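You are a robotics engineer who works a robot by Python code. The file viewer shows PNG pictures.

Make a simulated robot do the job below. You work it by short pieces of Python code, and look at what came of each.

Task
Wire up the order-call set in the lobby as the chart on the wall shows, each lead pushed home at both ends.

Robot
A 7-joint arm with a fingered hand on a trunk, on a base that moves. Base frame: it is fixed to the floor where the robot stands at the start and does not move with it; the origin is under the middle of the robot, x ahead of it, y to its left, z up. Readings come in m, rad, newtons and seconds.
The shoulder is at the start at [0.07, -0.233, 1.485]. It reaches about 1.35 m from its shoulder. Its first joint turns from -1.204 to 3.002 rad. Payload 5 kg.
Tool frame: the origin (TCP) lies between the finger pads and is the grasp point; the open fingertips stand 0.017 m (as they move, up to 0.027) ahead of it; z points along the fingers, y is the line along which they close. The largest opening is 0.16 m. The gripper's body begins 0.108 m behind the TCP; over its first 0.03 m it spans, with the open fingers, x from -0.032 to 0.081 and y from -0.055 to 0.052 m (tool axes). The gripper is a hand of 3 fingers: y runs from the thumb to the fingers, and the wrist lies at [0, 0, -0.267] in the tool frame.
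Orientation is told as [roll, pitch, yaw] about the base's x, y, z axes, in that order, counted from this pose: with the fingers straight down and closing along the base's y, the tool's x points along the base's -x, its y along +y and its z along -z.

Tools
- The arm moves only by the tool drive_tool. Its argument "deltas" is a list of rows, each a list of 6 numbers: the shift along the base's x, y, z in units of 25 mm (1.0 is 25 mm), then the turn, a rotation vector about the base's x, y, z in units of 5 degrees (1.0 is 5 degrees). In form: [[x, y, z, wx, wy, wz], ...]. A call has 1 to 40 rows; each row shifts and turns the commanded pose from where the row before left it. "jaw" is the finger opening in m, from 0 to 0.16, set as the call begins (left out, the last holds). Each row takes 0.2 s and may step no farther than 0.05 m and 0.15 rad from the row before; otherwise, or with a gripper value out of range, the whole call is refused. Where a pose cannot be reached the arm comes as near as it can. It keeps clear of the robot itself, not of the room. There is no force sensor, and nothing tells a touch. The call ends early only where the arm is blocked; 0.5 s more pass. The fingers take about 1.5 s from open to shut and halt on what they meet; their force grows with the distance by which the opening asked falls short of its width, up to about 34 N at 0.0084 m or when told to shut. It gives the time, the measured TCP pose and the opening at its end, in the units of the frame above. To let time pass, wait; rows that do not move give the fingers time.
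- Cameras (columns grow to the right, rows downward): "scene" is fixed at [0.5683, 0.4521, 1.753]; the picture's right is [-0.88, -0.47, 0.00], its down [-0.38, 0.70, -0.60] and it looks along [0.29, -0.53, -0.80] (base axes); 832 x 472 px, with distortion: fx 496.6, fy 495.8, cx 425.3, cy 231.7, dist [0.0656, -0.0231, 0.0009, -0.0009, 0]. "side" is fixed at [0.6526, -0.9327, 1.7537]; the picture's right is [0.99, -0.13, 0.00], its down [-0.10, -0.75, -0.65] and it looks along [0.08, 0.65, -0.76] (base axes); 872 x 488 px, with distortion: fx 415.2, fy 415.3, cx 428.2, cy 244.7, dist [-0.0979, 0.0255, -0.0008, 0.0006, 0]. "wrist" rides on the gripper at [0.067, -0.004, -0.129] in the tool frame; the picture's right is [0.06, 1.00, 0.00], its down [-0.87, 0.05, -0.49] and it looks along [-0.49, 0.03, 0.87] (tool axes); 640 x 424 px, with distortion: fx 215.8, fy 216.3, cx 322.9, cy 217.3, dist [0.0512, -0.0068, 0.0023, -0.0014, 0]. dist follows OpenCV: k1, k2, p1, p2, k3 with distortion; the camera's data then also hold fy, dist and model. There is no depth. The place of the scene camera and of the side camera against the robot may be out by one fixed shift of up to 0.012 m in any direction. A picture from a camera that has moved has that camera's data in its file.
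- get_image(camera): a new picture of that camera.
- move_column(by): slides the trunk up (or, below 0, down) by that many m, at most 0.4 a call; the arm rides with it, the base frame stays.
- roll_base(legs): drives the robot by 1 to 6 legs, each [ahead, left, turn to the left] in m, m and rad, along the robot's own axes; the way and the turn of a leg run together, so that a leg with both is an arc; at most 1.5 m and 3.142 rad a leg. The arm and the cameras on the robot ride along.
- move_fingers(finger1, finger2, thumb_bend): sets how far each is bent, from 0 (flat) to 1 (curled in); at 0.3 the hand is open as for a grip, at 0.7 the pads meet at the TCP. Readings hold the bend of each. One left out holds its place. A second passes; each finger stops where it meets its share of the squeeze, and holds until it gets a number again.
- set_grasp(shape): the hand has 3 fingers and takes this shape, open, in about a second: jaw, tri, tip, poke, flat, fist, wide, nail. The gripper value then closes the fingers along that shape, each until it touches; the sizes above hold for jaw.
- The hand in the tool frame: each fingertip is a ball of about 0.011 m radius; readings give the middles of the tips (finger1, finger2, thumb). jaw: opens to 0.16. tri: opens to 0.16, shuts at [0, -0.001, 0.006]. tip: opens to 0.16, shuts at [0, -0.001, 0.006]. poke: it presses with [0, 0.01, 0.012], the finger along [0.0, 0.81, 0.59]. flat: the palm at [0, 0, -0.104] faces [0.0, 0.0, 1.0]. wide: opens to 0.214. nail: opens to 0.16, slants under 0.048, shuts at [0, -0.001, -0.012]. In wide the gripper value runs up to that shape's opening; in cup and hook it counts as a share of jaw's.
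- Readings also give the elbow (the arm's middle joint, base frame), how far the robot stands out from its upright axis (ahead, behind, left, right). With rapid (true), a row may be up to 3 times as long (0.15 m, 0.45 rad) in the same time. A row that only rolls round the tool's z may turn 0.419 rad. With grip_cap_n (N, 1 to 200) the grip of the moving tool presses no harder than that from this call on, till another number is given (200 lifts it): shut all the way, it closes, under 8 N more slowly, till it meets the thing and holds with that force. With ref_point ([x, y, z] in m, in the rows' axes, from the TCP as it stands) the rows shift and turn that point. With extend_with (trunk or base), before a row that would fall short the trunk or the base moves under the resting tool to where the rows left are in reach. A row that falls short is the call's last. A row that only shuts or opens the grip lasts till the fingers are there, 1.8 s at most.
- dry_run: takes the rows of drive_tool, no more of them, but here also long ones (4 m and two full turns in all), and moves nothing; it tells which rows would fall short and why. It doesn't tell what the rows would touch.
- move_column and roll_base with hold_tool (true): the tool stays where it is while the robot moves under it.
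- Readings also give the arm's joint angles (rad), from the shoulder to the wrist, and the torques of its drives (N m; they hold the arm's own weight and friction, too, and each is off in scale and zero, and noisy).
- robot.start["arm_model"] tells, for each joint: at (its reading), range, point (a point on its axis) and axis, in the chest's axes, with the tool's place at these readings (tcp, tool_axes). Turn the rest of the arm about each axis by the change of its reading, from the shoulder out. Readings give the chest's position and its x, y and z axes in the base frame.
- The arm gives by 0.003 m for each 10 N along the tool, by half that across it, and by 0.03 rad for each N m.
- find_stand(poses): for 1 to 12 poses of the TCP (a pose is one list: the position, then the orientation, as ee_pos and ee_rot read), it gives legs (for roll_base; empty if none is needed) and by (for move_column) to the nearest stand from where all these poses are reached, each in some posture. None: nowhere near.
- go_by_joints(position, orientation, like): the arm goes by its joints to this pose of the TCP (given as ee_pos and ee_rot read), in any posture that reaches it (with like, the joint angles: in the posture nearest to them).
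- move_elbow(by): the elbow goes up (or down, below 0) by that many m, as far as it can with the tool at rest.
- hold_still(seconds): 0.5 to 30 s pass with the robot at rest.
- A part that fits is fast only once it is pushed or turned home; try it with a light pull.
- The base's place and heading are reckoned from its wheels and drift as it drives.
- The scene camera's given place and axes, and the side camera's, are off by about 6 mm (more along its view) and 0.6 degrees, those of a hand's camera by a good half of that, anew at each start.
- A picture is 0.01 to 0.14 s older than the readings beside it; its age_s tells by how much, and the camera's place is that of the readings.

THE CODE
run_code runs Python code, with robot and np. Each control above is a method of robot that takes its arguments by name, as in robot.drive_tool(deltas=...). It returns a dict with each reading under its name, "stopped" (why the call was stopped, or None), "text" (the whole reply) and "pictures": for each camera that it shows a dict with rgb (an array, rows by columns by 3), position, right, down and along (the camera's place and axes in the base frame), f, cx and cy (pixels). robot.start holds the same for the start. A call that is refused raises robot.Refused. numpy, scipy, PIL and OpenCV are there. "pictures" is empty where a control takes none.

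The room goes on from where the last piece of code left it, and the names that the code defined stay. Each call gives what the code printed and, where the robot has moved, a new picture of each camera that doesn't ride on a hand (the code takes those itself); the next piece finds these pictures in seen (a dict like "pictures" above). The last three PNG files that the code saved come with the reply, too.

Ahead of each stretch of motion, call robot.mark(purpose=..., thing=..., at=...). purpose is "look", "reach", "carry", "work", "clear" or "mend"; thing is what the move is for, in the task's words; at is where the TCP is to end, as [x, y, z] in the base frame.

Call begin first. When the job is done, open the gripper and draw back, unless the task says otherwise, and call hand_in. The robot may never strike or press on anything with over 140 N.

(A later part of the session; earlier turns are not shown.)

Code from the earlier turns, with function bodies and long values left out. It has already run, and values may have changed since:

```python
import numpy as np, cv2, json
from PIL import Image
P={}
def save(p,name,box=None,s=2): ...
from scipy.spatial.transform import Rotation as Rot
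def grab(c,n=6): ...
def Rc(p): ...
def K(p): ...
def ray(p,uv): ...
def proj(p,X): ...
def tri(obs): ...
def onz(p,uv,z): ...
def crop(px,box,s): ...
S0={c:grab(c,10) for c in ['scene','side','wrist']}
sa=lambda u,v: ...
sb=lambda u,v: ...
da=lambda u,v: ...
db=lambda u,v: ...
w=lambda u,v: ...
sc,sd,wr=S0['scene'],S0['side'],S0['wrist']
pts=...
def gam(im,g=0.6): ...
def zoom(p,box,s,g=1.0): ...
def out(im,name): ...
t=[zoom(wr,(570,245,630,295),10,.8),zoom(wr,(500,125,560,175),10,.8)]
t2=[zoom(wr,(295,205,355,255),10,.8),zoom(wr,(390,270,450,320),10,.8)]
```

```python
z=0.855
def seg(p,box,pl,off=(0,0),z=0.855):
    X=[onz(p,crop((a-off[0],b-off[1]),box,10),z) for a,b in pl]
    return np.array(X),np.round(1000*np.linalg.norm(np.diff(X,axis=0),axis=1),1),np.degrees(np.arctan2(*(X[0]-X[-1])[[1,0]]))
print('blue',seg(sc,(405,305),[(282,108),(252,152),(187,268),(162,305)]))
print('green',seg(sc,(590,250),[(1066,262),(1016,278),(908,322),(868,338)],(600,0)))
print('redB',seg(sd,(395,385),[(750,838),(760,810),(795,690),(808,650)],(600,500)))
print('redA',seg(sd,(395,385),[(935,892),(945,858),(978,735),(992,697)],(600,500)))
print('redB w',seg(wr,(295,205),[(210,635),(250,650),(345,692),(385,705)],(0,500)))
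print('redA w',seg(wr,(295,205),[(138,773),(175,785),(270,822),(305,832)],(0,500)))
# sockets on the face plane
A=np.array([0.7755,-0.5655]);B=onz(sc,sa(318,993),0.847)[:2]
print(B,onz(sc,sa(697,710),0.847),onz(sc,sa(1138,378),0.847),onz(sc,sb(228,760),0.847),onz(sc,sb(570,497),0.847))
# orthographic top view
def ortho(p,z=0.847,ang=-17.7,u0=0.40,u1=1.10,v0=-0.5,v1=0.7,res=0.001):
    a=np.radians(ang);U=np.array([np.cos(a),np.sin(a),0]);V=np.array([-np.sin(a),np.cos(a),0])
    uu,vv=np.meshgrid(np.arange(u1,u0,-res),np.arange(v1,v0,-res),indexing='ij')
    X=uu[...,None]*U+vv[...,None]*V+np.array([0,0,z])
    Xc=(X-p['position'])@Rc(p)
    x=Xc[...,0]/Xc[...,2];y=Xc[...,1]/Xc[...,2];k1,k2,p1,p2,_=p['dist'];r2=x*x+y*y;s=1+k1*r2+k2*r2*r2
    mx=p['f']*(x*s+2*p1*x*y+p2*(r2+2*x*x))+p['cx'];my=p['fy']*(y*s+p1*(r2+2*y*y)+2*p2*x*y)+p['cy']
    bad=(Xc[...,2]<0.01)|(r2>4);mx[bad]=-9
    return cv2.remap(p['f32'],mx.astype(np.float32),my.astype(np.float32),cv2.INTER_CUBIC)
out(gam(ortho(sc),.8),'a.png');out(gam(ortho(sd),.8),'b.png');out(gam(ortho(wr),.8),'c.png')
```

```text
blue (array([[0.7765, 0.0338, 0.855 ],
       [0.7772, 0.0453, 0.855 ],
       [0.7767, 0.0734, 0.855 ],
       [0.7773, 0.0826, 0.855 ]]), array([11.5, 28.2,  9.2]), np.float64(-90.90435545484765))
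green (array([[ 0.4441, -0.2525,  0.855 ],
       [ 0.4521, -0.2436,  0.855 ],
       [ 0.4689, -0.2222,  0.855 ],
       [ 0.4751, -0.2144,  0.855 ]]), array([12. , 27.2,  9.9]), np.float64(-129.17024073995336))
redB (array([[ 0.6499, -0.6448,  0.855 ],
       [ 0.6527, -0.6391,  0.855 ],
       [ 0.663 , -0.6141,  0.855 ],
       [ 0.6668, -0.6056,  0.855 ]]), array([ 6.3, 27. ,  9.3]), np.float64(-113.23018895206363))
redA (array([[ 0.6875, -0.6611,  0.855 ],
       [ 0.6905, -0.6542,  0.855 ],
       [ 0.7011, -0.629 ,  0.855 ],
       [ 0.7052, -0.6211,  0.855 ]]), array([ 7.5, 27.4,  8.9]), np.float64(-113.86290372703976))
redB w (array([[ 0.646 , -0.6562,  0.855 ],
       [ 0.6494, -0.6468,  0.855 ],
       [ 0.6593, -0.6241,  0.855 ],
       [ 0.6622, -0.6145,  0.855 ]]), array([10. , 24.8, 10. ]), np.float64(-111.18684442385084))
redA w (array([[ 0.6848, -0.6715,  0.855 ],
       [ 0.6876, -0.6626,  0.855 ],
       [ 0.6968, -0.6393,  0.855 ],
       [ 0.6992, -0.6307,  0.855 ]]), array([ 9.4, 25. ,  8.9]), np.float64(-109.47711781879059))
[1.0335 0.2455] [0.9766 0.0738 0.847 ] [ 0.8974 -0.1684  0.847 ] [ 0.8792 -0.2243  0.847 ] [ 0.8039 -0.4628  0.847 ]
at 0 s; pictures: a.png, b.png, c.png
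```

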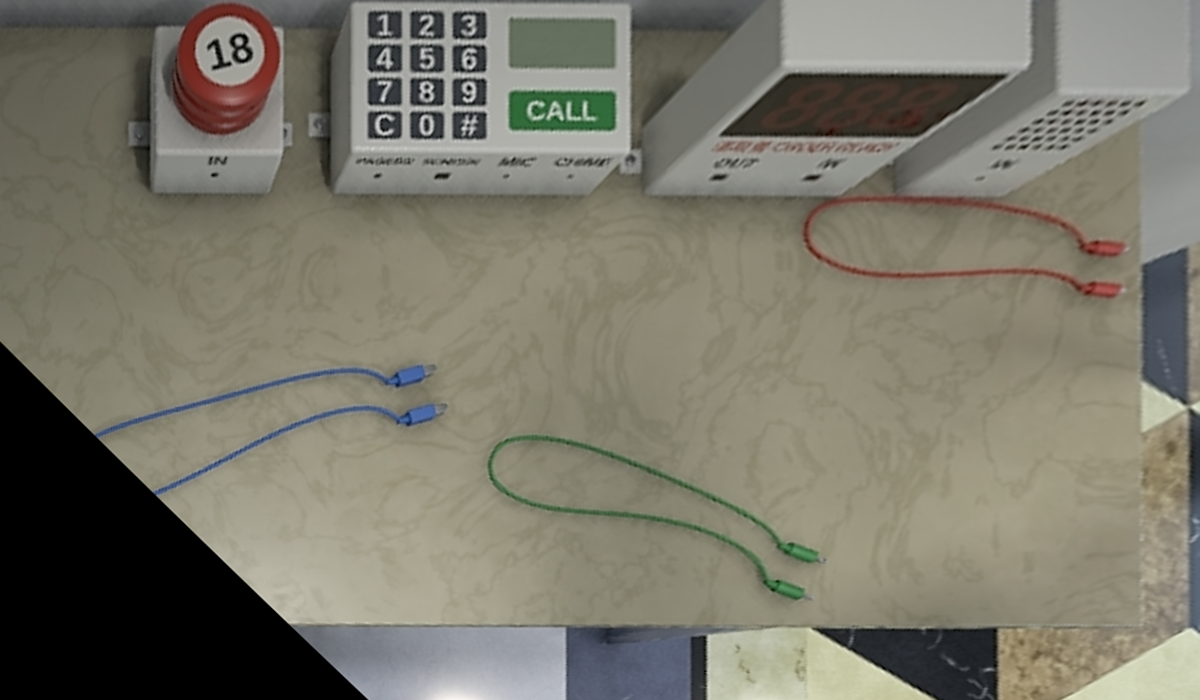

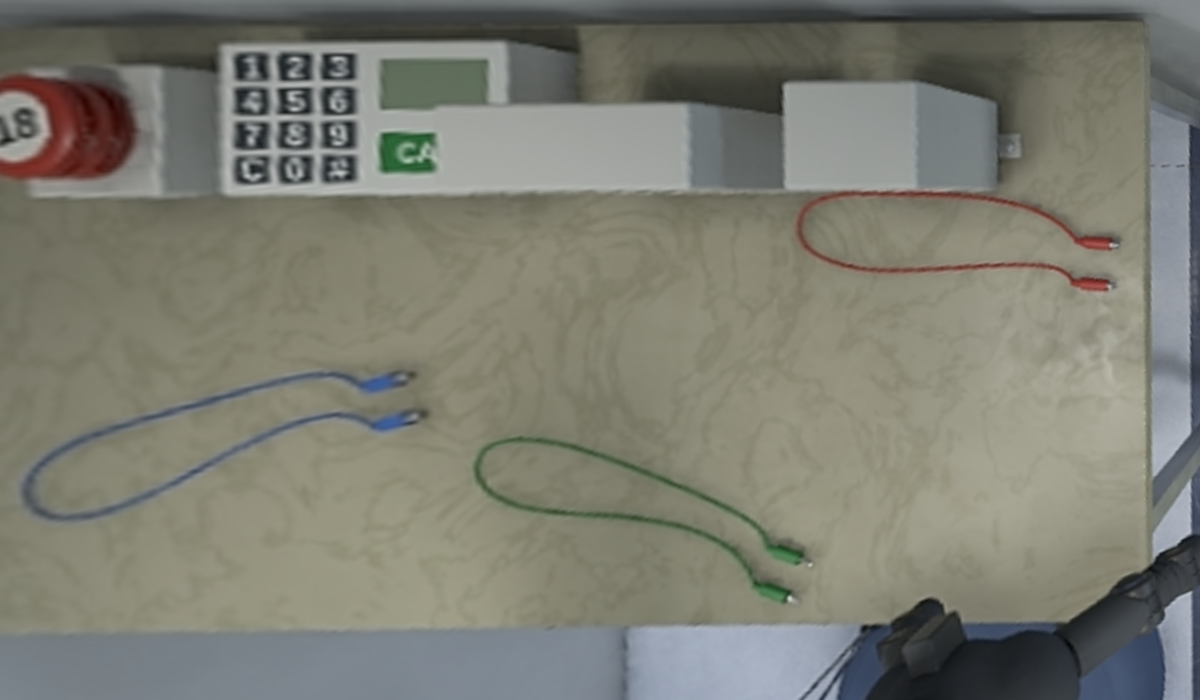

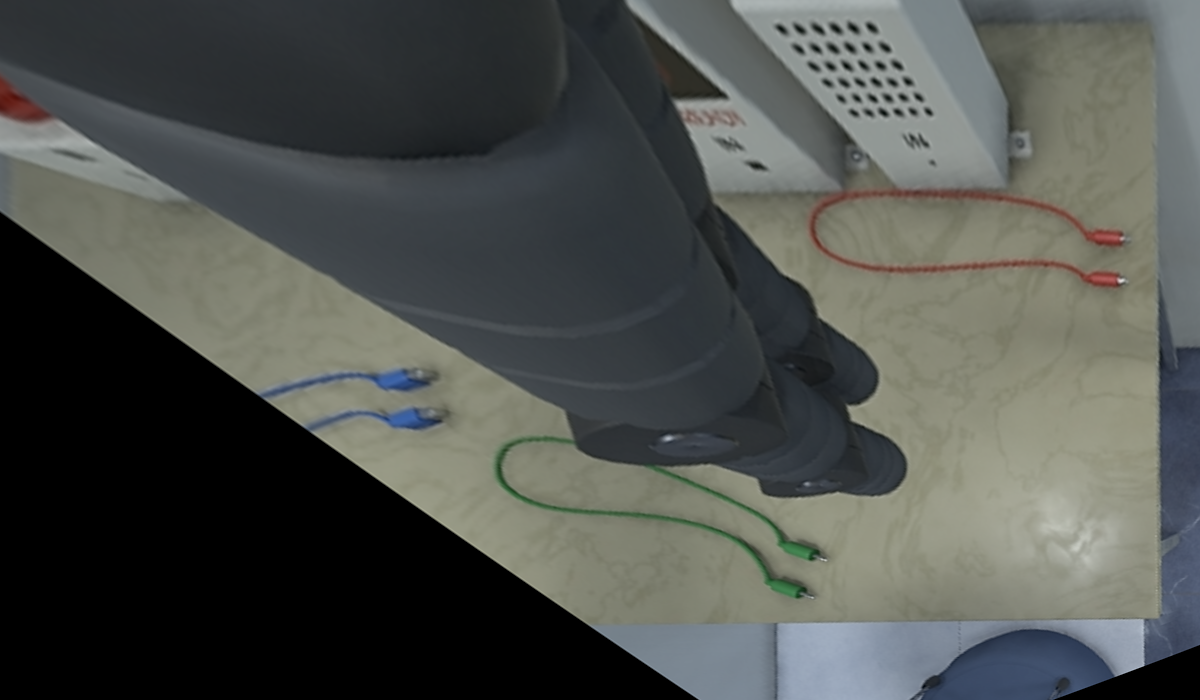

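```python
R0=np.diag([-1.,1,-1])
def RofE(e): return Rot.from_euler('xyz',e).as_matrix()@R0
def EofR(R): return Rot.from_matrix(R@R0.T).as_euler('xyz')
ANG=np.radians(-17.7)
U=np.array([np.cos(ANG),np.sin(ANG),0]);V=np.array([-np.sin(ANG),np.cos(ANG),0]);Z=np.array([0,0,1.])
def W(u,v,z): return u*U+v*V+z*Z
def T(X): return np.array([X@U,X@V,X[2]])
def Rt(yaw,tilt=0,roll=0): # degrees; tilt>0: fingers point forward
    return (Rot.from_euler('z',yaw,degrees=True)*Rot.from_euler('x',roll,degrees=True)*Rot.from_euler('y',-tilt,degrees=True)).as_matrix()@R0
last=robot.start
cmd=[np.array(last['ee_pos']),RofE(last['ee_rot'])]
def rows_for(way,start=None,v=0.22,w=0.6,acc=3,nmin=1):
    # way: list of (pos,R); one smooth path with rounded corners
    s=start or cmd
    ps=[s[0]]+[np.array(a,float) for a,b in way]; Rs=[s[1]]+[b for a,b in way]
    from scipy.spatial.transform import Slerp
    d=[max(np.linalg.norm(ps[i+1]-ps[i])/v,Rot.from_matrix(Rs[i+1]@Rs[i].T).magnitude()/w,1e-4) for i in range(len(way))]
    t=np.r_[0,np.cumsum(d)]
    n=max(nmin,int(np.ceil(t[-1]/0.2)))
    st=np.ones(n)
    if acc>1: st=np.convolve(st,np.ones(acc)/acc)
    tt=np.clip(np.r_[0,np.cumsum(st)]/n*t[-1],0,t[-1])
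    pp=np.array([np.interp(tt,t,np.array(ps)[:,k]) for k in range(3)]).T
    if len(way)>1 and len(pp)>4: pp[1:-1]=(pp[:-2]+2*pp[1:-1]+pp[2:])/4
    rr=Slerp(t,Rot.from_matrix(Rs))(tt)
    return [list(np.r_[(pp[i+1]-pp[i])/0.025,(rr[i+1]*rr[i].inv()).as_rotvec()/np.radians(5)]) for i in range(len(tt)-1)]
def show(r):
    p=np.array(r['ee_pos']);R=RofE(r['ee_rot'])
    print('t',r['clock'],'stop',r['stopped'],'pos',p,'uvz',T(p),'rot',np.degrees(r['ee_rot']).round(2),'\n  err mm(uvz)',(1000*T(p-cmd[0])).round(1),'deg',np.degrees(Rot.from_matrix(R@cmd[1].T).as_rotvec()).round(2),'gap',r['finger_gap'],'bend',r['bend'],'\n  tips',r['fingertips'],'\n  q',r['joint angles'],'tau',r['joint torques'])
def go(way,v=0.22,w=0.6,acc=3,nmin=1,pad=0,quiet=False,**kw):
    global last,cmd
    rows=rows_for(way,None,v,w,acc,nmin)+[[0]*6]*pad
    rows=[[float(x) for x in r] for r in rows]
    last=robot.drive_tool(deltas=rows,**kw)
    cmd=[np.array(way[-1][0],float),way[-1][1]]
    if not quiet or last['stopped']: show(last)
    if last['stopped']: print(last['text'])
    return last
def dry(way):
    s=cmd;rows=[]
    for p,R in way:
        rows.append([float(x) for x in np.r_[(p-s[0])/0.025,Rot.from_matrix(R@s[1].T).as_rotvec()/np.radians(5)]]);s=[p,R]
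    return robot.dry_run(deltas=rows)['text']
print(dry([(W(.812,-.39,.95),Rt(-111)),(W(.812,-.39,.85),Rt(-111)),(W(.8,-.2,.95),Rt(-70)),(W(.8,.49,.92),Rt(-18)),(W(.885,.49,.878),Rt(-18,5))]))
def pose(p,R): return [float(x) for x in np.r_[p,EofR(R)]]
ps=[pose(W(.812,-.39,.85),Rt(-111)),pose(W(.885,.49,.878),Rt(-18,5)),pose(W(.885,.325,.878),Rt(-18,5)),pose(W(.885,-.25,.878),Rt(-18,5)),pose(W(.72,.3,.85),Rt(-91)),pose(W(.51,-.08,.85),Rt(-129))]
print(robot.find_stand(poses=ps)['text'])
tp=np.array(last['ee_pos']);Rr=RofE(last['ee_rot'])
for X in list(last['fingertips'])+[[0,0,-.104],[0,0,-.167],[0,0,-.267],[.067,-.004,-.129],[-.05,0,-.17],[-.05,0,-.2]]:
    print(X,(proj(sd,tp+Rr@X)-[170,270])*6,proj(wr,tp+Rr@X)*2)
```

```text
would fall short: row 2, 4, 5 (row 2: joint 1 at its end (1 is at the shoulder); short by 0.017 m and 0.0 rad; another posture of the arm reaches the last pose; with extend_with the robot looks for a place from which the rows are in reach)
fingertips at the last pose, as now bent (base frame): [[1.004, 0.289, 0.871], [1.033, 0.28, 0.874], [0.962, 0.111, 0.874]]
legs: [[0.15, 0.15, 0.0]]
by: 0.0
[0.0155, 0.09, 0.0067] [659.8371 331.7425] [914.9551 383.0064]
[-0.0147, 0.0898, 0.0076] [768.8294 323.0781] [882.5497 457.8683]
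[-0.0001, -0.0918, 0.005] [659.6562 995.0469] [366.9711 396.991 ]
[0, 0, -0.104] [555.8716 426.5393] [639.8593 812.1733]
[0, 0, -0.167] [460.6131 278.4165] [-8.4960e+10  1.2949e+13]
[0, 0, -0.267] [268.7302 -26.1093] [ 645.8107 -232.9539]
[0.067, -0.004, -0.129] [206.9119 417.6458] [1523.4792  931.4677]
[-0.05, 0, -0.17] [702.602 246.152] [  922.565  -9461.6453]
[-0.05, 0, -0.2] [662.0595 163.2092] [-2239413.5609 86169097.4122]
at 0 s; pictures: scene, side
```

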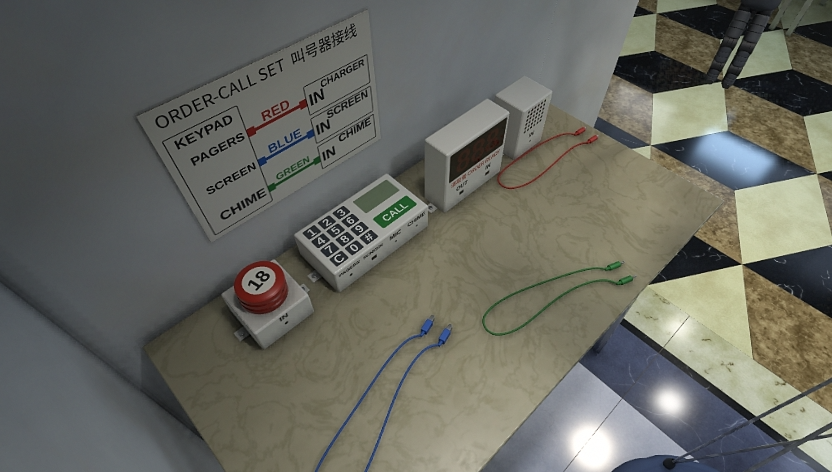

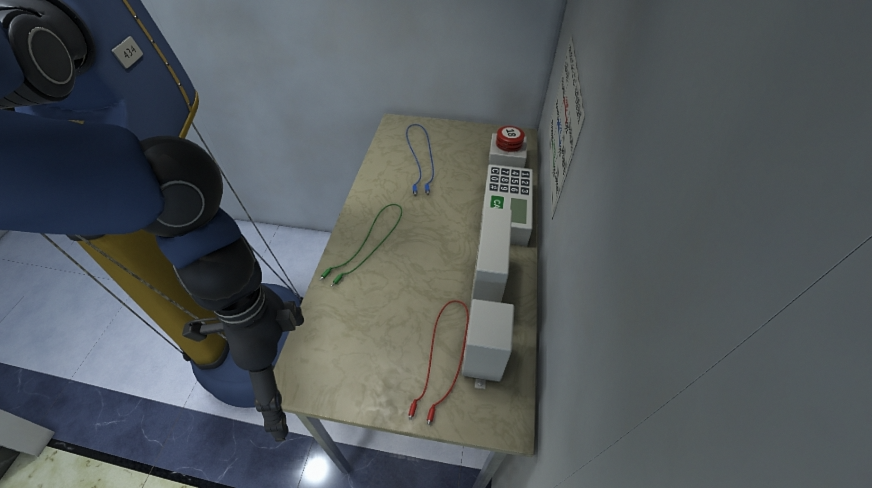

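```python
it1=[(W(.812,-.39,.95),Rt(-111)),(W(.812,-.39,.85),Rt(-111)),(W(.8,-.2,.95),Rt(-70)),(W(.8,.49,.92),Rt(-18)),(W(.885,.49,.878),Rt(-18,0)),(W(.885,.49,.878),Rt(-18,30))]
it2=[(W(.72,.3,.95),Rt(-91)),(W(.72,.3,.85),Rt(-91)),(W(.885,.26,.878),Rt(-18,5)),(W(.885,-.09,.878),Rt(-18,5)),(W(.51,-.08,.85),Rt(-129)),(W(.885,-.25,.878),Rt(-18,0)),(W(.885,-.25,.878),Rt(-18,30))]
for dx,dy in [(0.1,0.1),(0.12,0.2),(0.18,0.2),(0.05,0.2)]:
  for dz in [0,-0.1,-0.2,-0.3]:
    sh=np.array([dx,dy,dz])
    print(dx,dy,dz,[dry([(p-sh,R) for p,R in it]).split('\n')[0][:110] for it in (it1,it2)])
```

```text
0.1 0.1 0 ['every row is in reach', 'would fall short: row 1, 2, 3, 4, 5, 6 (row 1: joint 1, 2 at its end (1 is at the shoulder); short by 0.198 m ']
0.1 0.1 -0.1 ['would fall short: row 4, 5, 6 (row 4: joint 1, 2 at its end (1 is at the shoulder); short by 0.365 m and 0.471', 'would fall short: row 1, 2, 3, 4, 5, 6 (row 1: joint 1, 2 at its end (1 is at the shoulder); short by 0.144 m ']
0.1 0.1 -0.2 ['would fall short: row 4, 5, 6 (row 4: joint 1, 2 at its end (1 is at the shoulder); short by 0.306 m and 0.401', 'would fall short: row 1, 2, 3, 4, 5, 6 (row 1: joint 1, 2 at its end (1 is at the shoulder); short by 0.103 m ']
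0.1 0.1 -0.3 ['would fall short: row 4, 5, 6 (row 4: joint 1, 2 at its end (1 is at the shoulder); short by 0.276 m and 0.367', 'would fall short: row 1, 2, 3, 4, 5, 6 (row 1: joint 1, 2 at its end (1 is at the shoulder); short by 0.078 m ']
0.12 0.2 0 ['every row is in reach', 'would fall short: row 1, 2, 3, 4, 5, 6 (row 1: joint 1, 2 at its end (1 is at the shoulder); short by 0.114 m ']
0.12 0.2 -0.1 ['every row is in reach', 'would fall short: row 1, 2, 3, 4, 5 (row 1: joint 1, 2 at its end (1 is at the shoulder); short by 0.049 m and']
0.12 0.2 -0.2 ['would fall short: row 4, 5, 6 (row 4: joint 1, 2 at its end (1 is at the shoulder); short by 0.209 m and 0.279', 'would fall short: row 1, 2, 3, 5, 6 (row 1: joint 1, 2, 7 at its end (1 is at the shoulder); short by 0.006 m ']
0.12 0.2 -0.3 ['would fall short: row 4, 5, 6 (row 4: joint 1, 2 at its end (1 is at the shoulder); short by 0.177 m and 0.227', 'would fall short: row 2, 5, 6 (row 2: joint 1, 2, 7 at its end (1 is at the shoulder); short by 0.04 m and 0.0']
0.18 0.2 0 ['every row is in reach', 'would fall short: row 1, 2, 3, 4, 5, 6 (row 1: joint 1, 2 at its end (1 is at the shoulder); short by 0.102 m ']
0.18 0.2 -0.1 ['every row is in reach', 'would fall short: row 1, 2, 3, 4, 5 (row 1: joint 1, 2, 7 at its end (1 is at the shoulder); short by 0.038 m ']
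0.18 0.2 -0.2 ['would fall short: row 4, 5, 6 (row 4: joint 1, 2 at its end (1 is at the shoulder); short by 0.184 m and 0.244', 'would fall short: row 1, 2, 3, 5, 6 (row 1: joint 2, 7 at its end (1 is at the shoulder); short by 0.037 m and']
0.18 0.2 -0.3 ['would fall short: row 4, 5, 6 (row 4: joint 1, 2 at its end (1 is at the shoulder); short by 0.15 m and 0.192 ', 'would fall short: row 1, 2, 5, 6 (row 1: joint 7 at its end (1 is at the shoulder); short by 0.033 m and 0.087']
0.05 0.2 0 ['would fall short: row 2, 4, 5, 6 (row 2: joint 1 at its end (1 is at the shoulder); short by 0.012 m and 0.0 r', 'would fall short: row 1, 2, 3, 4, 5, 6, 7 (row 1: joint 1, 2 at its end (1 is at the shoulder); short by 0.136']
0.05 0.2 -0.1 ['would fall short: row 4, 5, 6 (row 4: joint 1, 2 at its end (1 is at the shoulder); short by 0.31 m and 0.401 ', 'would fall short: row 1, 2, 3, 4, 5 (row 1: joint 1, 2 at its end (1 is at the shoulder); short by 0.075 m and']
0.05 0.2 -0.2 ['would fall short: row 4, 5, 6 (row 4: joint 1, 2 at its end (1 is at the shoulder); short by 0.248 m and 0.332', 'would fall short: row 1, 2, 3, 4, 5, 6 (row 1: joint 1, 2 at its end (1 is at the shoulder); short by 0.027 m ']
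0.05 0.2 -0.3 ['would fall short: row 4, 5, 6 (row 4: joint 1, 2 at its end (1 is at the shoulder); short by 0.217 m and 0.279', 'would fall short: row 2, 3, 5, 6 (row 2: joint 1, 2 at its end (1 is at the shoulder); short by 0.09 m and 0.0']
at 0 s; pictures: scene, side
```

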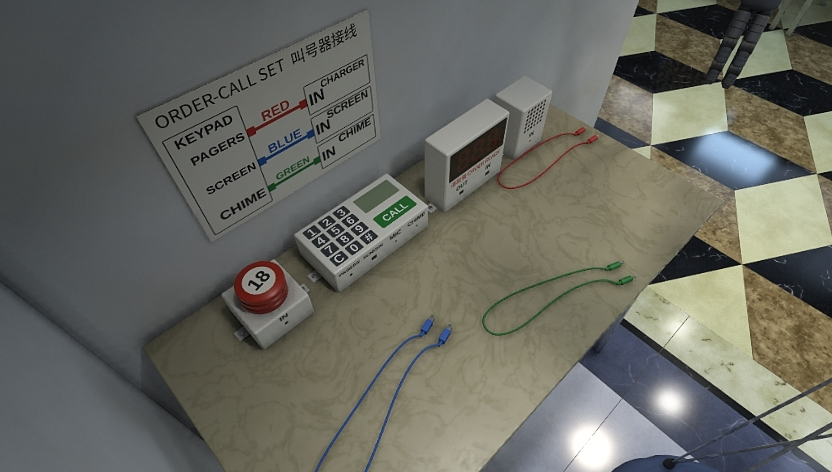

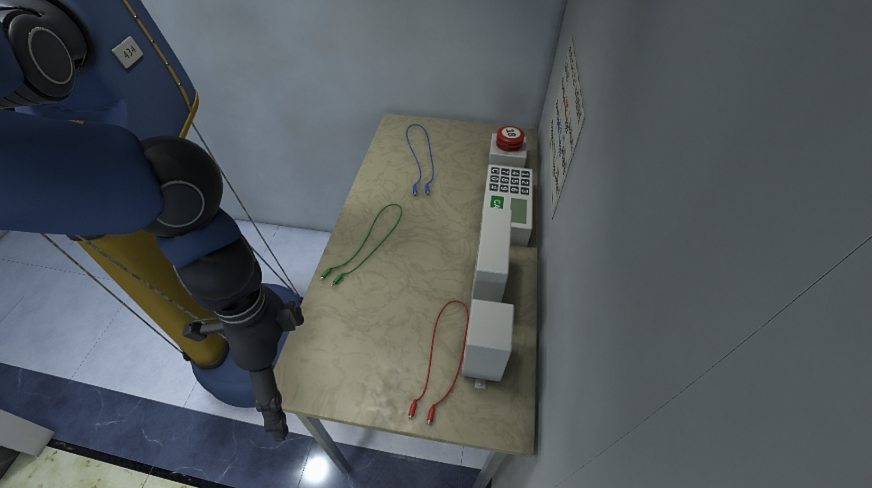

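```python
from scipy.optimize import least_squares
am=robot.start['arm_model']
q0=np.array(am['at']);AX=np.array(am['axis']);AX/=np.linalg.norm(AX,axis=1)[:,None];PT=np.array(am['point']);LIM=np.array(am['range'])
def fk(q,full=False):
    R=np.eye(3);t=np.zeros(3);pts=[];axs=[]
    for i in range(7):
        pts.append(R@PT[i]+t);axs.append(R@AX[i])
        Ri=Rot.from_rotvec(AX[i]*(q[i]-q0[i])).as_matrix()
        t=R@(PT[i]-Ri@PT[i])+t;R=R@Ri
    p=R@np.array(am['tcp'])+t;Rr=R@np.array(am['tool_axes']).T
    return (p,Rr,np.array(pts),np.array(axs)) if full else (p,Rr)
def ik(p,R,q,it=60,null=0.0):
    q=q.copy()
    for i in range(it):
        pp,RR,pts,axs=fk(q,True)
        e=np.r_[p-pp,Rot.from_matrix(R@RR.T).as_rotvec()*.3]
        J=np.vstack([np.cross(axs,pp-pts).T,axs.T*.3])
        dq=J.T@np.linalg.solve(J@J.T+1e-4*np.eye(6),e)
        if null:
            mid=LIM.mean(1);h=(LIM[:,1]-LIM[:,0])/2
            g=-((q-mid)/h)**5
            dq+=null*(np.eye(7)-np.linalg.pinv(J)@J)@g
        dq*=min(1,0.3/max(1e-9,np.abs(dq).max()))
        q=np.clip(q+dq,LIM[:,0],LIM[:,1])
        if not null and np.linalg.norm(e)<1e-5: break
    return q,np.linalg.norm(e)
ch=np.array(robot.start['chest position'])
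# self-motion at the start pose
p,R=fk(q0);q=q0.copy()
def selfm(q,p,R,sgn,n=40,step=.08):
    outl=[];prev=None
    for i in range(n):
        pp,RR,pts,axs=fk(q,True)
        J=np.vstack([np.cross(axs,pp-pts).T,axs.T]);nv=np.linalg.svd(J)[2][-1]
        if prev is None: nv*=sgn*np.sign((fk(q+1e-3*nv,True)[2][3]-pts[3])[2])
        elif nv@prev<0: nv=-nv
        prev=nv;q,e=ik(p,R,q+step*nv)
        if e>1e-3: break
        outl.append((q.copy(),fk(q,True)[2][3]))
    return outl
for q,e in selfm(q0,p,R,-1)[::3]: print(q.round(2),(e+ch).round(2))
key={'red':(W(.812,-.39,.85),Rt(-111)),'chg':(W(.885,.49,.878),Rt(-18,0)),'blue':(W(.72,.3,.85),Rt(-91)),'scr':(W(.885,-.09,.878),Rt(-18,5)),'green':(W(.51,-.08,.85),Rt(-129)),'chime':(W(.885,-.25,.878),Rt(-18,0))}
for b in [(0.12,0.2,0),(0.12,0.2,-.1),(0.15,0.25,0)]:
    print(b)
    for k,(p,R) in key.items():
        q,e=ik(p-ch-b,R,np.array([.8,1.0,1.0,1.3,0,-.8,1.]),150,.3)
        print(' ',k,q.round(2),round(e,4),(fk(q,True)[2][3]+ch+b).round(2))
```

```text
[ 0.06  2.   -0.38  2.14 -1.09  0.19  0.53] [ 0.09 -0.75  1.71]
[ 0.18  1.88 -0.38  2.13 -1.25  0.15  0.5 ] [ 0.08 -0.77  1.65]
[ 0.34  1.79 -0.44  2.13 -1.39  0.12  0.48] [ 0.07 -0.79  1.6 ]
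[ 0.49  1.73 -0.53  2.12 -1.47  0.1   0.48] [ 0.07 -0.79  1.57]
[ 0.49  1.73 -0.53  2.12 -1.47  0.1   0.48] [ 0.07 -0.79  1.57]
[ 0.49  1.73 -0.53  2.12 -1.47  0.1   0.48] [ 0.07 -0.79  1.57]
[ 0.49  1.73 -0.53  2.12 -1.47  0.1   0.48] [ 0.07 -0.79  1.57]
[ 0.49  1.73 -0.53  2.12 -1.47  0.1   0.48] [ 0.07 -0.79  1.57]
[ 0.49  1.73 -0.53  2.12 -1.47  0.1   0.48] [ 0.07 -0.79  1.57]
[ 0.49  1.73 -0.53  2.12 -1.47  0.1   0.48] [ 0.07 -0.79  1.57]
[ 0.49  1.73 -0.53  2.12 -1.47  0.1   0.48] [ 0.07 -0.79  1.57]
[ 0.49  1.73 -0.53  2.12 -1.47  0.1   0.48] [ 0.07 -0.79  1.57]
[ 0.49  1.73 -0.53  2.12 -1.47  0.1   0.48] [ 0.07 -0.79  1.57]
[ 0.49  1.73 -0.53  2.12 -1.47  0.1   0.48] [ 0.07 -0.79  1.57]
(0.12, 0.2, 0)
  red [ 0.24  0.3   0.85  1.53  0.03 -1.91 -0.55] 0.0 [ 0.34 -0.23  0.98]
  chg [ 1.73 -0.4   2.57  1.31  0.69  0.33  2.66] 0.1676 [0.71 0.17 1.54]
  blue [ 0.15  0.07 -0.3   1.87  0.27 -2.01  0.05] 0.0014 [ 0.31 -0.06  0.94]
  scr [ 1.53 -0.16  2.08  1.66  1.03 -0.16  1.97] 0.0 [0.75 0.02 1.45]
  green [-0.43  0.12  0.28  2.32  0.57 -2.   -0.06] 0.0 [-0.01 -0.11  0.96]
  chime [ 1.5   0.11  2.05  1.47  1.1  -0.02  1.87] 0.0 [ 0.74 -0.13  1.43]
(0.12, 0.2, -0.1)
  red [ 0.28  0.34  0.84  1.64  0.02 -2.01 -0.55] 0.0311 [ 0.36 -0.25  0.9 ]
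  chg [ 1.89 -0.4   2.57  1.43  0.76  0.37  2.65] 0.1889 [0.7  0.17 1.52]
  blue [ 0.23  0.06 -0.28  1.99  0.21 -2.01  0.11] 0.0819 [ 0.36 -0.06  0.85]
  scr [ 1.71 -0.16  2.1   1.77  1.03 -0.04  1.88] 0.0 [0.75 0.02 1.45]
  green [-0.38  0.26  0.28  2.48  0.57 -2.01  0.04] 0.095 [ 0.02 -0.19  0.87]
  chime [1.68 0.11 2.05 1.58 1.08 0.11 1.77] 0.0 [ 0.74 -0.13  1.43]
(0.15, 0.25, 0)
  red [ 0.25  0.34  0.93  1.47  0.01 -1.89 -0.61] 0.0 [ 0.37 -0.2   0.99]
  chg [ 1.75 -0.4   2.57  1.43  0.69  0.26  2.57] 0.1457 [0.74 0.22 1.55]
  blue [ 0.08  0.09 -0.22  1.95  0.27 -2.01 -0.01] 0.006 [ 0.3  -0.03  0.93]
  scr [ 1.52 -0.08  2.06  1.66  1.06 -0.18  1.9 ] 0.0 [0.78 0.03 1.44]
  green [-0.43  0.06  0.43  2.31  0.58 -2.   -0.24] 0.0 [ 0.02 -0.04  0.96]
  chime [ 1.49  0.19  2.05  1.44  1.11 -0.01  1.81] 0.0 [ 0.76 -0.13  1.43]
at 0 s; pictures: none, as the robot has not moved
```

```python
import time
def rotm(a,t):
    K_=np.array([[0,-a[2],a[1]],[a[2],0,-a[0]],[-a[1],a[0],0]]);return np.eye(3)+np.sin(t)*K_+(1-np.cos(t))*K_@K_
TA=np.array(am['tool_axes']).T;TC=np.array(am['tcp'])
def fk(q,full=False):
    R=np.eye(3);t=np.zeros(3);pts=np.zeros((7,3));axs=np.zeros((7,3))
    for i in range(7):
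        pts[i]=R@PT[i]+t;axs[i]=R@AX[i]
        Ri=rotm(AX[i],q[i]-q0[i]);t=R@(PT[i]-Ri@PT[i])+t;R=R@Ri
    return (R@TC+t,R@TA,pts,axs) if full else (R@TC+t,R@TA)
rng=np.random.default_rng(0)
def sols(p,R,n=40):
    o=[]
    for i in range(n):
        q,e=ik(p,R,rng.uniform(LIM[:,0],LIM[:,1]),30)
        if e<1e-3:
            q2,e=ik(p,R,q,25,.3);q2,e=ik(p,R,q2,10)
            if e<1e-3:q=q2
            m=np.minimum(q-LIM[:,0],LIM[:,1]-q).min()
            o.append((m,q))
    o.sort(key=lambda a:-a[0]);u=[]
    for m,q in o:
        if all(np.abs(q-x[1]).max()>.6 for x in u):u.append((m,q))
    return u
t0=time.time()
for b in [(0.12,0.2,0),(0.15,0.3,0)]:
    print(b)
    for k,(p,R) in key.items():
        for m,q in sols(p-ch-b,R,30)[:4]:
            print(' ',k,round(m,2),q.round(2),(fk(q,True)[2][3]+ch+b).round(2))
print(time.time()-t0)
```

```text
(0.12, 0.2, 0)
  red 0.43 [ 1.01  1.43 -1.55  1.44 -1.03 -0.    1.95] [ 0.29 -0.58  1.43]
  red 0.3 [ 0.41  1.38 -0.79  1.42 -1.17 -0.11  1.87] [ 0.27 -0.58  1.38]
  red 0.15 [ 1.27  0.25  1.86  1.39  1.32 -0.24 -2.85] [ 0.7  -0.21  1.32]
  red 0.04 [1.79 0.59 2.52 1.51 0.5  0.25 2.94] [ 0.64 -0.36  1.56]
  chg 0.27 [ 1.43  0.2  -1.89  1.16 -1.19  0.01  1.3 ] [ 0.74 -0.11  1.4 ]
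  chg 0.14 [ 0.54 -0.14 -0.28  1.31  0.12 -1.87 -1.06] [0.51 0.05 1.03]
  blue 0.21 [ 1.28  0.59 -1.78  1.8  -1.26 -0.31  2.77] [ 0.65 -0.32  1.34]
  blue 0.0 [ 0.14  0.04 -0.26  1.87  0.19 -2.01  0.1 ] [ 0.31 -0.05  0.94]
  scr 0.35 [ 1.25  1.15 -1.68  1.65 -1.12 -0.21  0.78] [ 0.44 -0.53  1.4 ]
  scr 0.24 [ 1.53 -0.16  2.07  1.66  1.04 -0.16  1.98] [0.75 0.03 1.44]
  scr 0.08 [ 0.28  0.08  0.53  1.72 -0.13 -1.92 -1.67] [ 0.37 -0.1   0.96]
  green 0.11 [ 1.4  -0.23  2.25  2.31  1.12 -0.58 -2.89] [0.73 0.06 1.37]
  green 0.02 [-0.39  0.    0.38  2.32  0.38 -1.99 -0.02] [ 0.01 -0.05  0.95]
  green 0.01 [ 0.33  1.37 -1.03  2.31 -1.15 -0.59  2.99] [ 0.26 -0.58  1.36]
  chime 0.38 [ 1.51  0.11  2.06  1.47  1.09 -0.01  1.86] [ 0.74 -0.13  1.44]
  chime 0.32 [ 1.23  1.26 -1.67  1.46 -1.14 -0.05  0.51] [ 0.38 -0.56  1.42]
  chime 0.0 [-1.15  2.36 -0.08  1.56 -0.22  0.31  1.06] [ 0.57 -0.43  1.62]
(0.15, 0.3, 0)
  red 0.44 [ 0.94  1.44 -1.5   1.24 -1.02  0.1   1.76] [ 0.31 -0.49  1.43]
  red 0.32 [ 0.4   1.4  -0.81  1.21 -1.14 -0.    1.68] [ 0.29 -0.48  1.39]
  red 0.16 [ 0.28  0.41  0.95  1.35 -0.   -1.85 -0.64] [ 0.38 -0.19  1.01]
  red 0.11 [ 1.21  0.43  1.82  1.15  1.36 -0.26 -2.81] [ 0.68 -0.2   1.3 ]
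  chg 0.28 [ 1.43  0.38 -1.88  1.34 -1.18 -0.04  1.28] [ 0.75 -0.11  1.4 ]
  chg 0.08 [ 0.47 -0.03 -0.25  1.46  0.26 -1.93 -1.26] [0.51 0.09 1.  ]
  blue 0.23 [ 1.25  0.78 -1.76  1.89 -1.24 -0.34  2.66] [ 0.62 -0.3   1.35]
  scr 0.4 [ 1.51  0.    2.06  1.58  1.07 -0.15  1.88] [0.78 0.03 1.44]
  scr 0.38 [ 1.19  1.26 -1.62  1.58 -1.09 -0.16  0.6 ] [ 0.41 -0.46  1.41]
  scr 0.1 [ 0.29  0.16  0.63  1.66 -0.02 -1.91 -1.89] [ 0.41 -0.05  0.97]
  green 0.28 [-0.8   1.3   0.19  2.23 -1.17 -0.52  2.67] [ 0.14 -0.48  1.36]
  green 0.27 [ 0.38  1.59 -1.22  2.24 -0.84 -0.46  2.73] [ 0.24 -0.5   1.47]
  green 0.27 [-0.24  1.6  -0.61  2.24 -0.82 -0.46  2.73] [ 0.25 -0.5   1.48]
  green 0.0 [-0.1  -0.24  0.95  2.26 -0.13 -2.01 -0.18] [0.19 0.17 0.93]
  chime 0.35 [1.49 0.29 2.05 1.32 1.11 0.03 1.82] [ 0.75 -0.12  1.43]
  chime 0.34 [ 1.19  1.32 -1.64  1.32 -1.13  0.02  0.33] [ 0.38 -0.47  1.42]
  chime 0.07 [ 0.41  0.29  0.91  1.42 -0.45 -1.93 -1.76] [ 0.46 -0.12  1.01]
  chime 0.0 [-1.15  2.14  0.06  1.42 -0.43  0.36  0.78] [ 0.52 -0.4   1.58]
11.559155941009521
at 0 s; pictures: none, as the robot has not moved
```

```python
print('table corners',T(onz(sd,(384,115),.847)),T(onz(sd,(537,129),.847)))
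print('wall foot',T(onz(sd,(245,221),0)),T(onz(sd,(325,231),0)))
base=[(W(.812,-.39,.95),Rt(-111)),(W(.812,-.39,.85),Rt(-111))]
i1=base+[(W(.8,-.2,.95),Rt(-70)),(W(.8,.49,.92),Rt(-18)),(W(.885,.49,.878),Rt(-18,0)),(W(.885,.49,.878),Rt(-18,30))]
i2=base+[(W(.72,.3,.95),Rt(-91)),(W(.72,.3,.85),Rt(-91)),(W(.885,.26,.878),Rt(-18,5)),(W(.885,-.09,.878),Rt(-18,5)),(W(.51,-.08,.85),Rt(-129)),(W(.885,-.25,.878),Rt(-18,0)),(W(.885,-.25,.878),Rt(-18,30))]
for sh in [(0.14,0.27,0),(0.14,0.27,-0.05),(0.12,0.27,0),(0.15,0.3,0),(0.15,0.3,.04)]:
    sh=np.array(sh)
    print(sh,[dry([(p-sh,R) for p,R in it]).split('\n')[0][:140] for it in (i1,i2)])
```

```text
table corners [0.4707 0.7161 0.847 ] [1.0736 0.7292 0.847 ]
wall foot [-0.475   0.7802  0.    ] [0.0317 0.7887 0.    ]
[0.14 0.27 0.  ] ['every row is in reach', 'every row is in reach']
[ 0.14  0.27 -0.05] ['every row is in reach', 'every row is in reach']
[0.12 0.27 0.  ] ['every row is in reach', 'every row is in reach']
[0.15 0.3  0.  ] ['every row is in reach', 'every row is in reach']
[0.15 0.3  0.04] ['every row is in reach', 'every row is in reach']
at 0 s; pictures: scene, side
```

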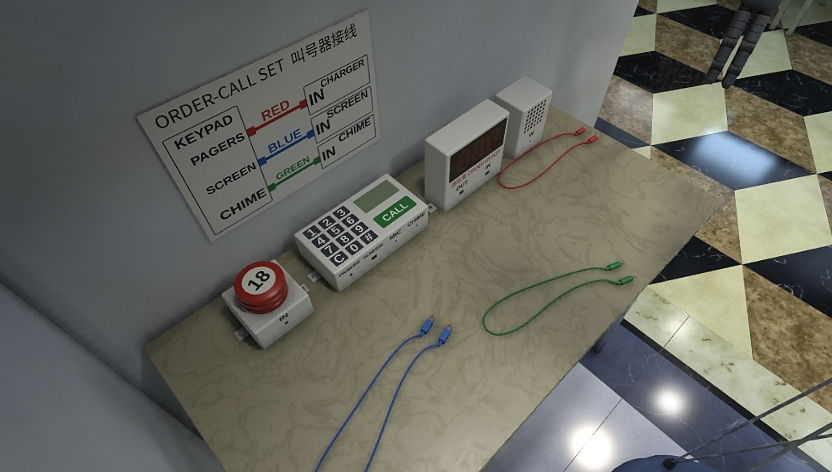

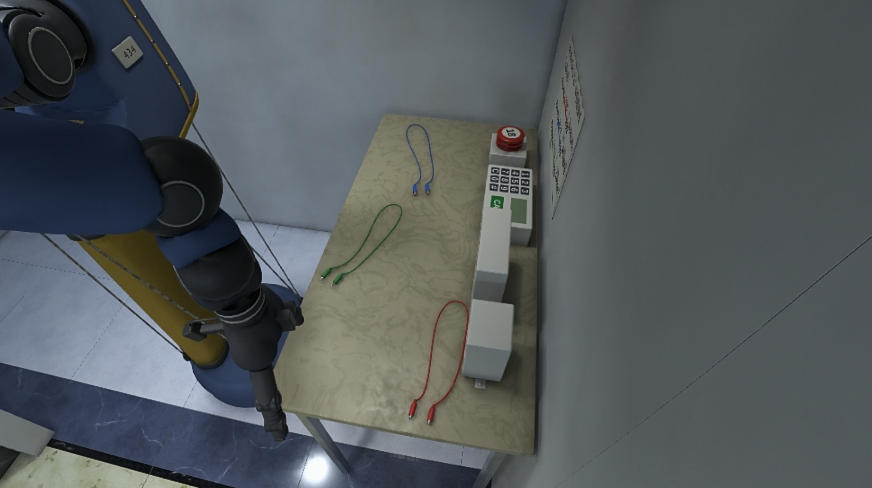

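```python
robot.mark(purpose='reach',thing='red lead, first plug',at=[0.66,-0.615,0.85])
last=robot.roll_base(legs=[[0.14,0.28,0.0]],hold_tool=True)
print(last['text'])
last=robot.set_grasp(shape='nail')
print(last['text'])
LOG=[]
def snap(tag,n=6,fixed=False):
    p=grab('wrist',n);p['tag']=tag;p['ee']=np.array(last['ee_pos']);p['R']=RofE(last['ee_rot']);p['tips']=np.array(last['fingertips']);p['q']=np.array(last['joint angles']);p['cmd']=[cmd[0].copy(),cmd[1].copy()]
    if fixed: p['scene']=grab('scene',n);p['side']=grab('side',n)
    LOG.append(p);return p
p=snap('afterbase',6,True)
out(zoom(p,(0,0,640,424),2,.7),'a.png')
```

```text
clock: 6.7
ee_pos: [0.4596, -0.6582, 1.1568]
ee_rot: [0.0, 0.001, -0.001]
finger_gap: 0.16
shape: jaw
bend: [0.3, 0.3, 0.3]
fingertips: [[0.0155, 0.09, 0.0067], [-0.0154, 0.09, 0.0065], [-0.0001, -0.0918, 0.005]]
joint angles: [0.241, 2.157, -0.988, 1.751, -0.796, 0.442, -0.005]
joint torques: [5.23, 44.43, 9.4, -10.27, -0.07, -0.27, -0.21]
elbow: [0.1601, -0.4482, 1.7647]
trunk travel left (down, up): [-0.875, 0.065]
robot x, y, heading: [0.1356, 0.2757, -0.001]
stands out: [0.382, 0.28, 0.28, 1.037]
chest position: [0.138, 0.2656, 1.485]
chest axes: [[1.0, -0.0025, -0.001], [0.0025, 1.0, 0.0065], [0.001, -0.0065, 1.0]]
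clock: 7.6
ee_pos: [0.46, -0.6586, 1.1563]
ee_rot: [0.0, 0.001, -0.001]
finger_gap: 0.16
shape: nail
bend: [0.3, 0.3, 0.3]
fingertips: [[0.0155, 0.09, 0.0067], [-0.0154, 0.09, 0.0065], [-0.0001, -0.0918, 0.005]]
joint angles: [0.241, 2.157, -0.986, 1.751, -0.798, 0.442, -0.005]
joint torques: [5.31, 45.25, 9.21, -10.14, -0.04, -0.18, -0.27]
elbow: [0.1601, -0.4482, 1.7647]
trunk travel left (down, up): [-0.875, 0.065]
robot x, y, heading: [0.1355, 0.2756, -0.001]
stands out: [0.383, 0.28, 0.28, 1.038]
chest position: [0.138, 0.2647, 1.4848]
chest axes: [[1.0, -0.0026, -0.0012], [0.0026, 1.0, 0.0069], [0.0012, -0.0069, 1.0]]
at 8 s; pictures: scene, side, a.png
```

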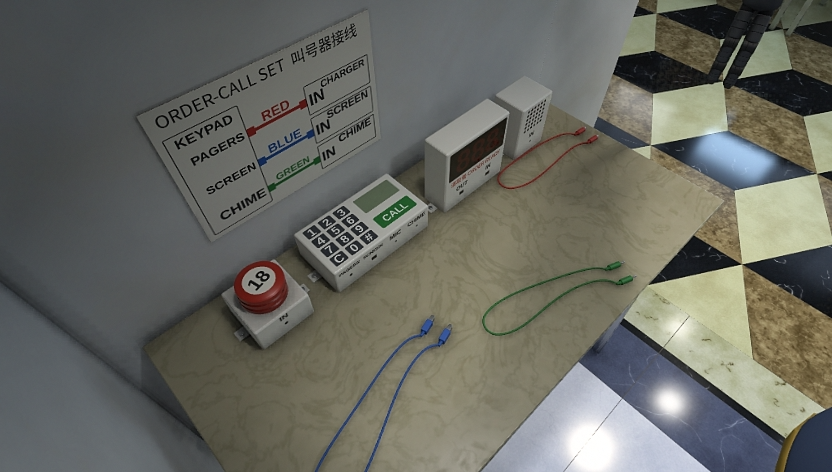

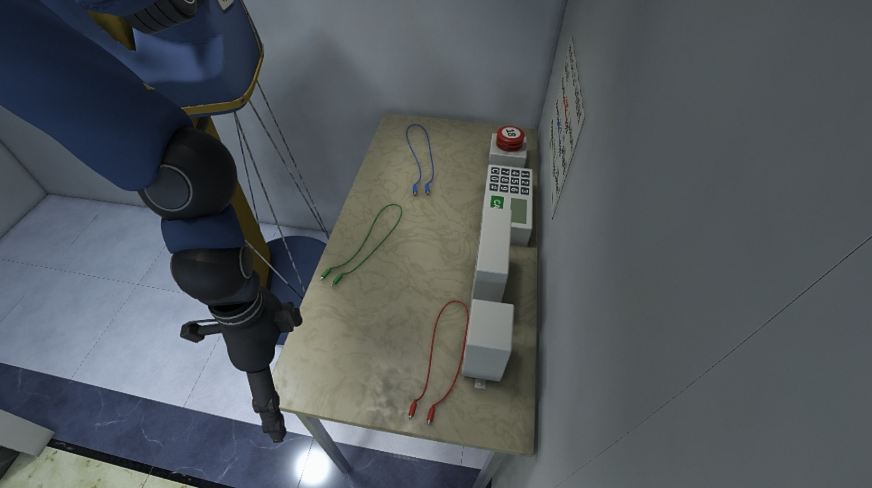

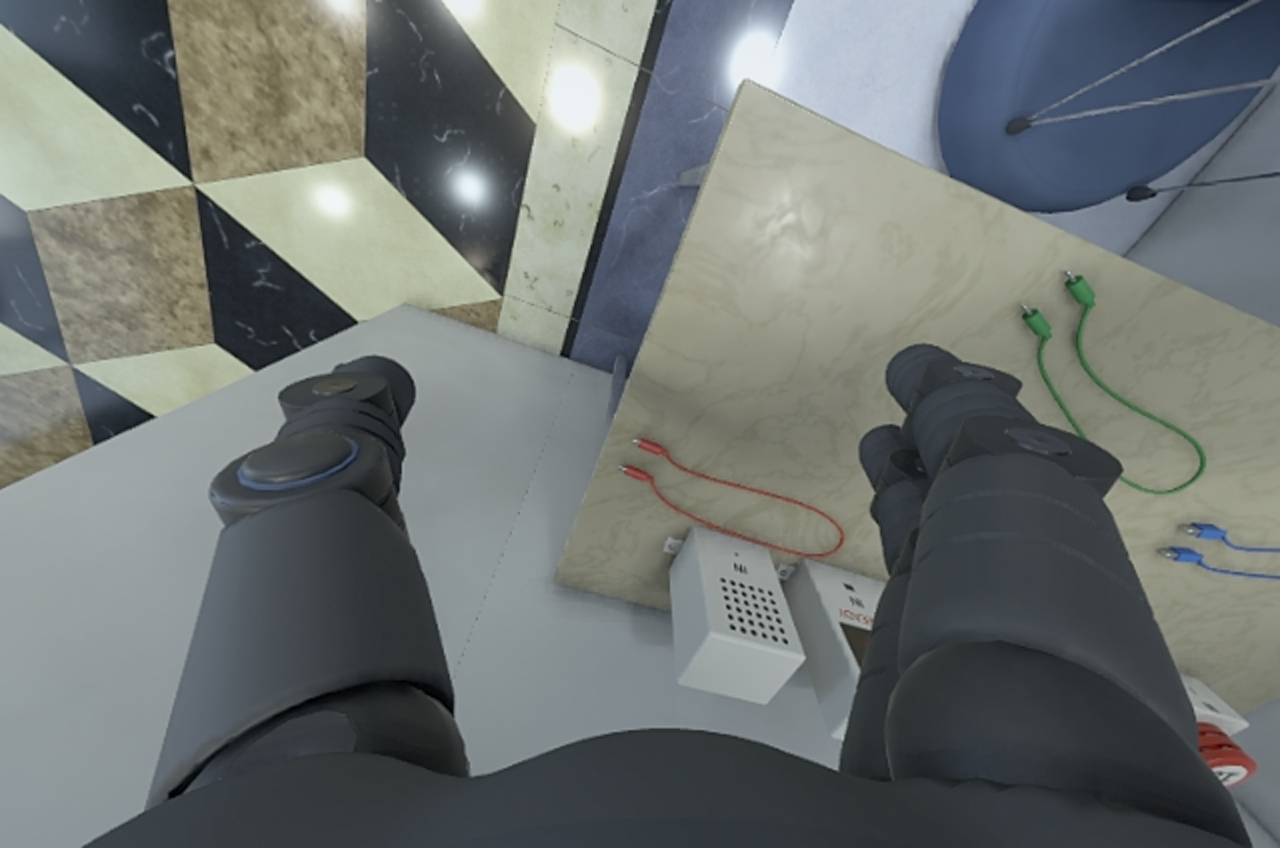

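```python
cmd=[np.array(last['ee_pos']),RofE(last['ee_rot'])]
X=onz(p,w(649,447),0.854);print(X)
tgt=np.array([X[0]+0.003,X[1]+0.008,0.94])
print(dry([(tgt,Rt(-111)),(tgt-[0,0,.09],Rt(-111))]))
go([(tgt,Rt(-111))],w=0.65,jaw=0.026)
p=snap('hover1',8,True)
out(zoom(p,(0,0,640,424),2,.7),'a.png')
```

```text
[ 0.6508 -0.6415  0.854 ]
every row is in reach
fingertips at the last pose, as now bent (base frame): [[0.742, -0.649, 0.845], [0.731, -0.677, 0.846], [0.567, -0.598, 0.847]]
t 12.2 stop None pos [ 0.653  -0.6316  0.9428] uvz [ 0.8141 -0.4032  0.9428] rot [   0.11    0.11 -110.98] 
  err mm(uvz) [-1.3  1.6  2.8] deg [ 0.07 -0.15  0.02] gap 0.0271 bend [0.69, 0.69, 0.54] 
  tips [[0.015, 0.0244, -0.0117], [-0.0147, 0.0241, -0.0109], [-0.0003, -0.0247, -0.0126]] 
  q [0.325, 1.497, -0.613, 1.367, -1.267, -0.016, 1.763] tau [19.05, 46.55, 13.83, -1.72, 0.01, -0.13, -0.27]
at 12 s; pictures: scene, side, a.png
```

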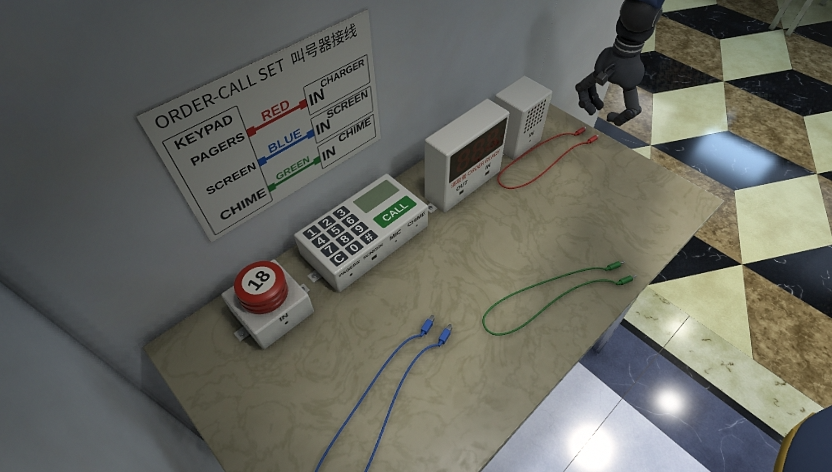

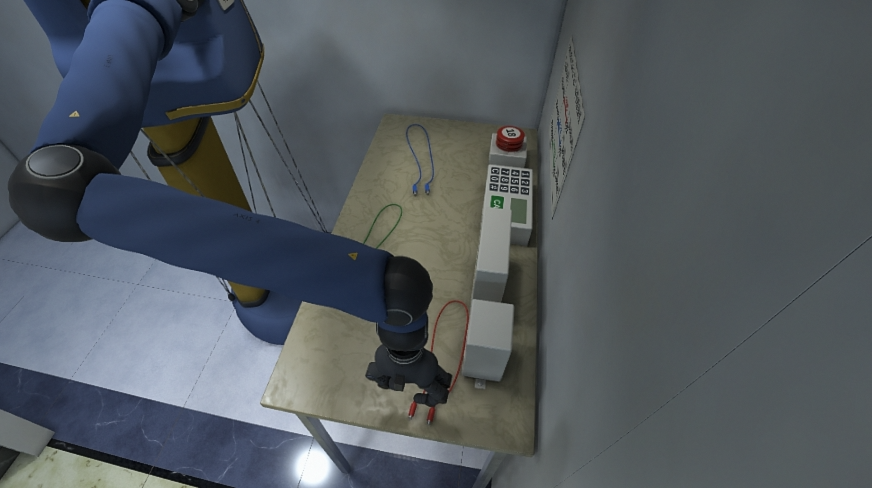

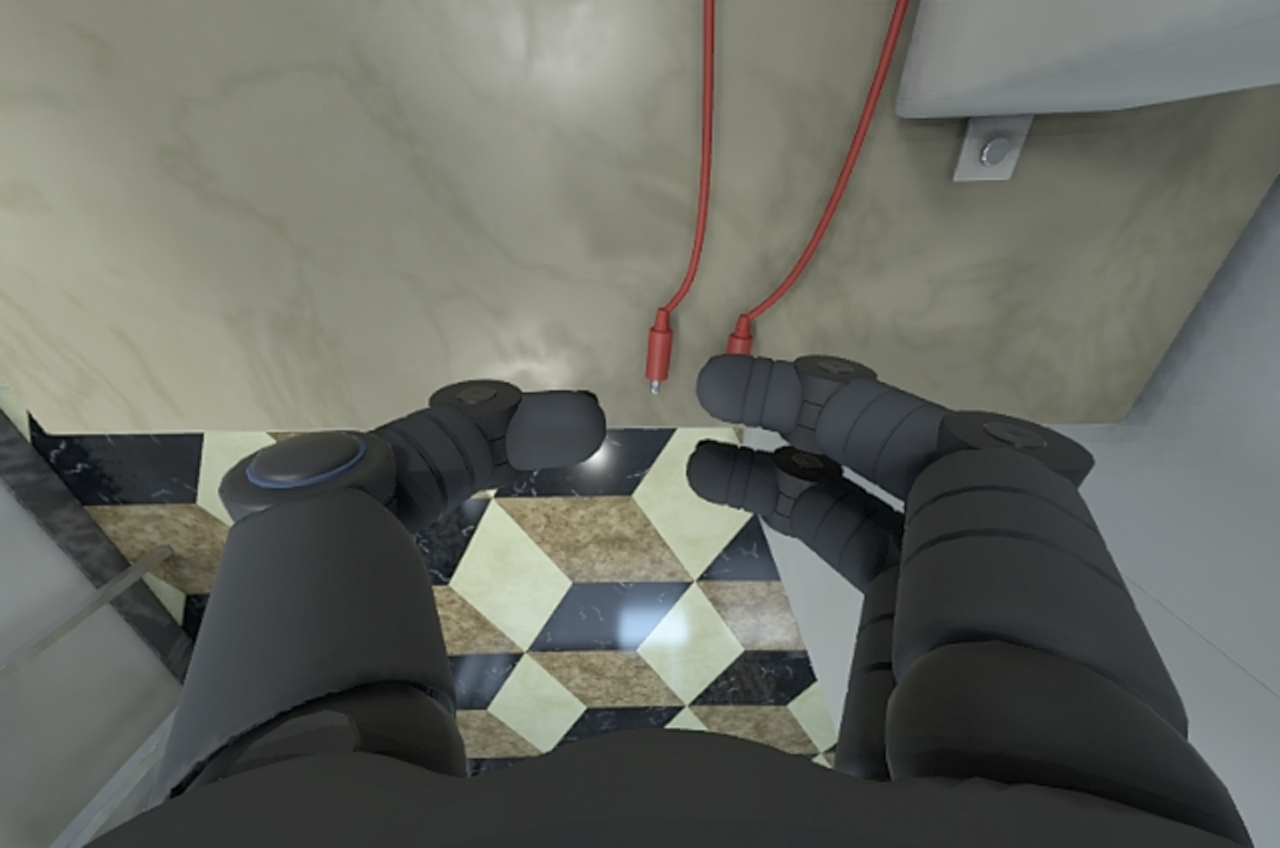

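```python
out(zoom(p,(200,140,440,280),6,.55),'a.png')
out(zoom(p['scene'],(560,30,660,150),9,.5),'b.png')
out(zoom(p['side'],(350,330,470,430),9,.5),'c.png')
for t in p['tips']: print(t,(proj(p,p['ee']+p['R']@t)-[200,140]+.5)*6-.5)
def onplane(p,uv,X0,n):
    o,d=ray(p,uv);return o+d*((X0-o)@n)/(d@n)
def tool(p,X): return (X-p['ee'])@p['R']
for nm,uv,x in [('tDIP',w(476,397),.014),('tPIP',w(306,455),.019),('fDIP',w(835,368),.027),('fPIP',w(1013,436),.03),('f2DIP',w(806,463),-.003)]:
    print(nm,tool(p,onplane(p,uv,p['ee']+p['R'][:,0]*x,p['R'][:,0])))
```

```text
[ 0.015   0.0244 -0.0117] [992.7916 364.1111]
[-0.0147  0.0241 -0.0109] [946.5306 606.7924]
[-0.0003 -0.0247 -0.0126] [493.8405 477.8717]
tDIP [ 0.014  -0.048  -0.0163]
tPIP [ 0.019  -0.0651 -0.0561]
fDIP [ 0.027   0.0518 -0.0122]
fPIP [ 0.03    0.0684 -0.0541]
f2DIP [-0.003   0.0501 -0.0149]
at 12 s; pictures: a.png, b.png, c.png
```

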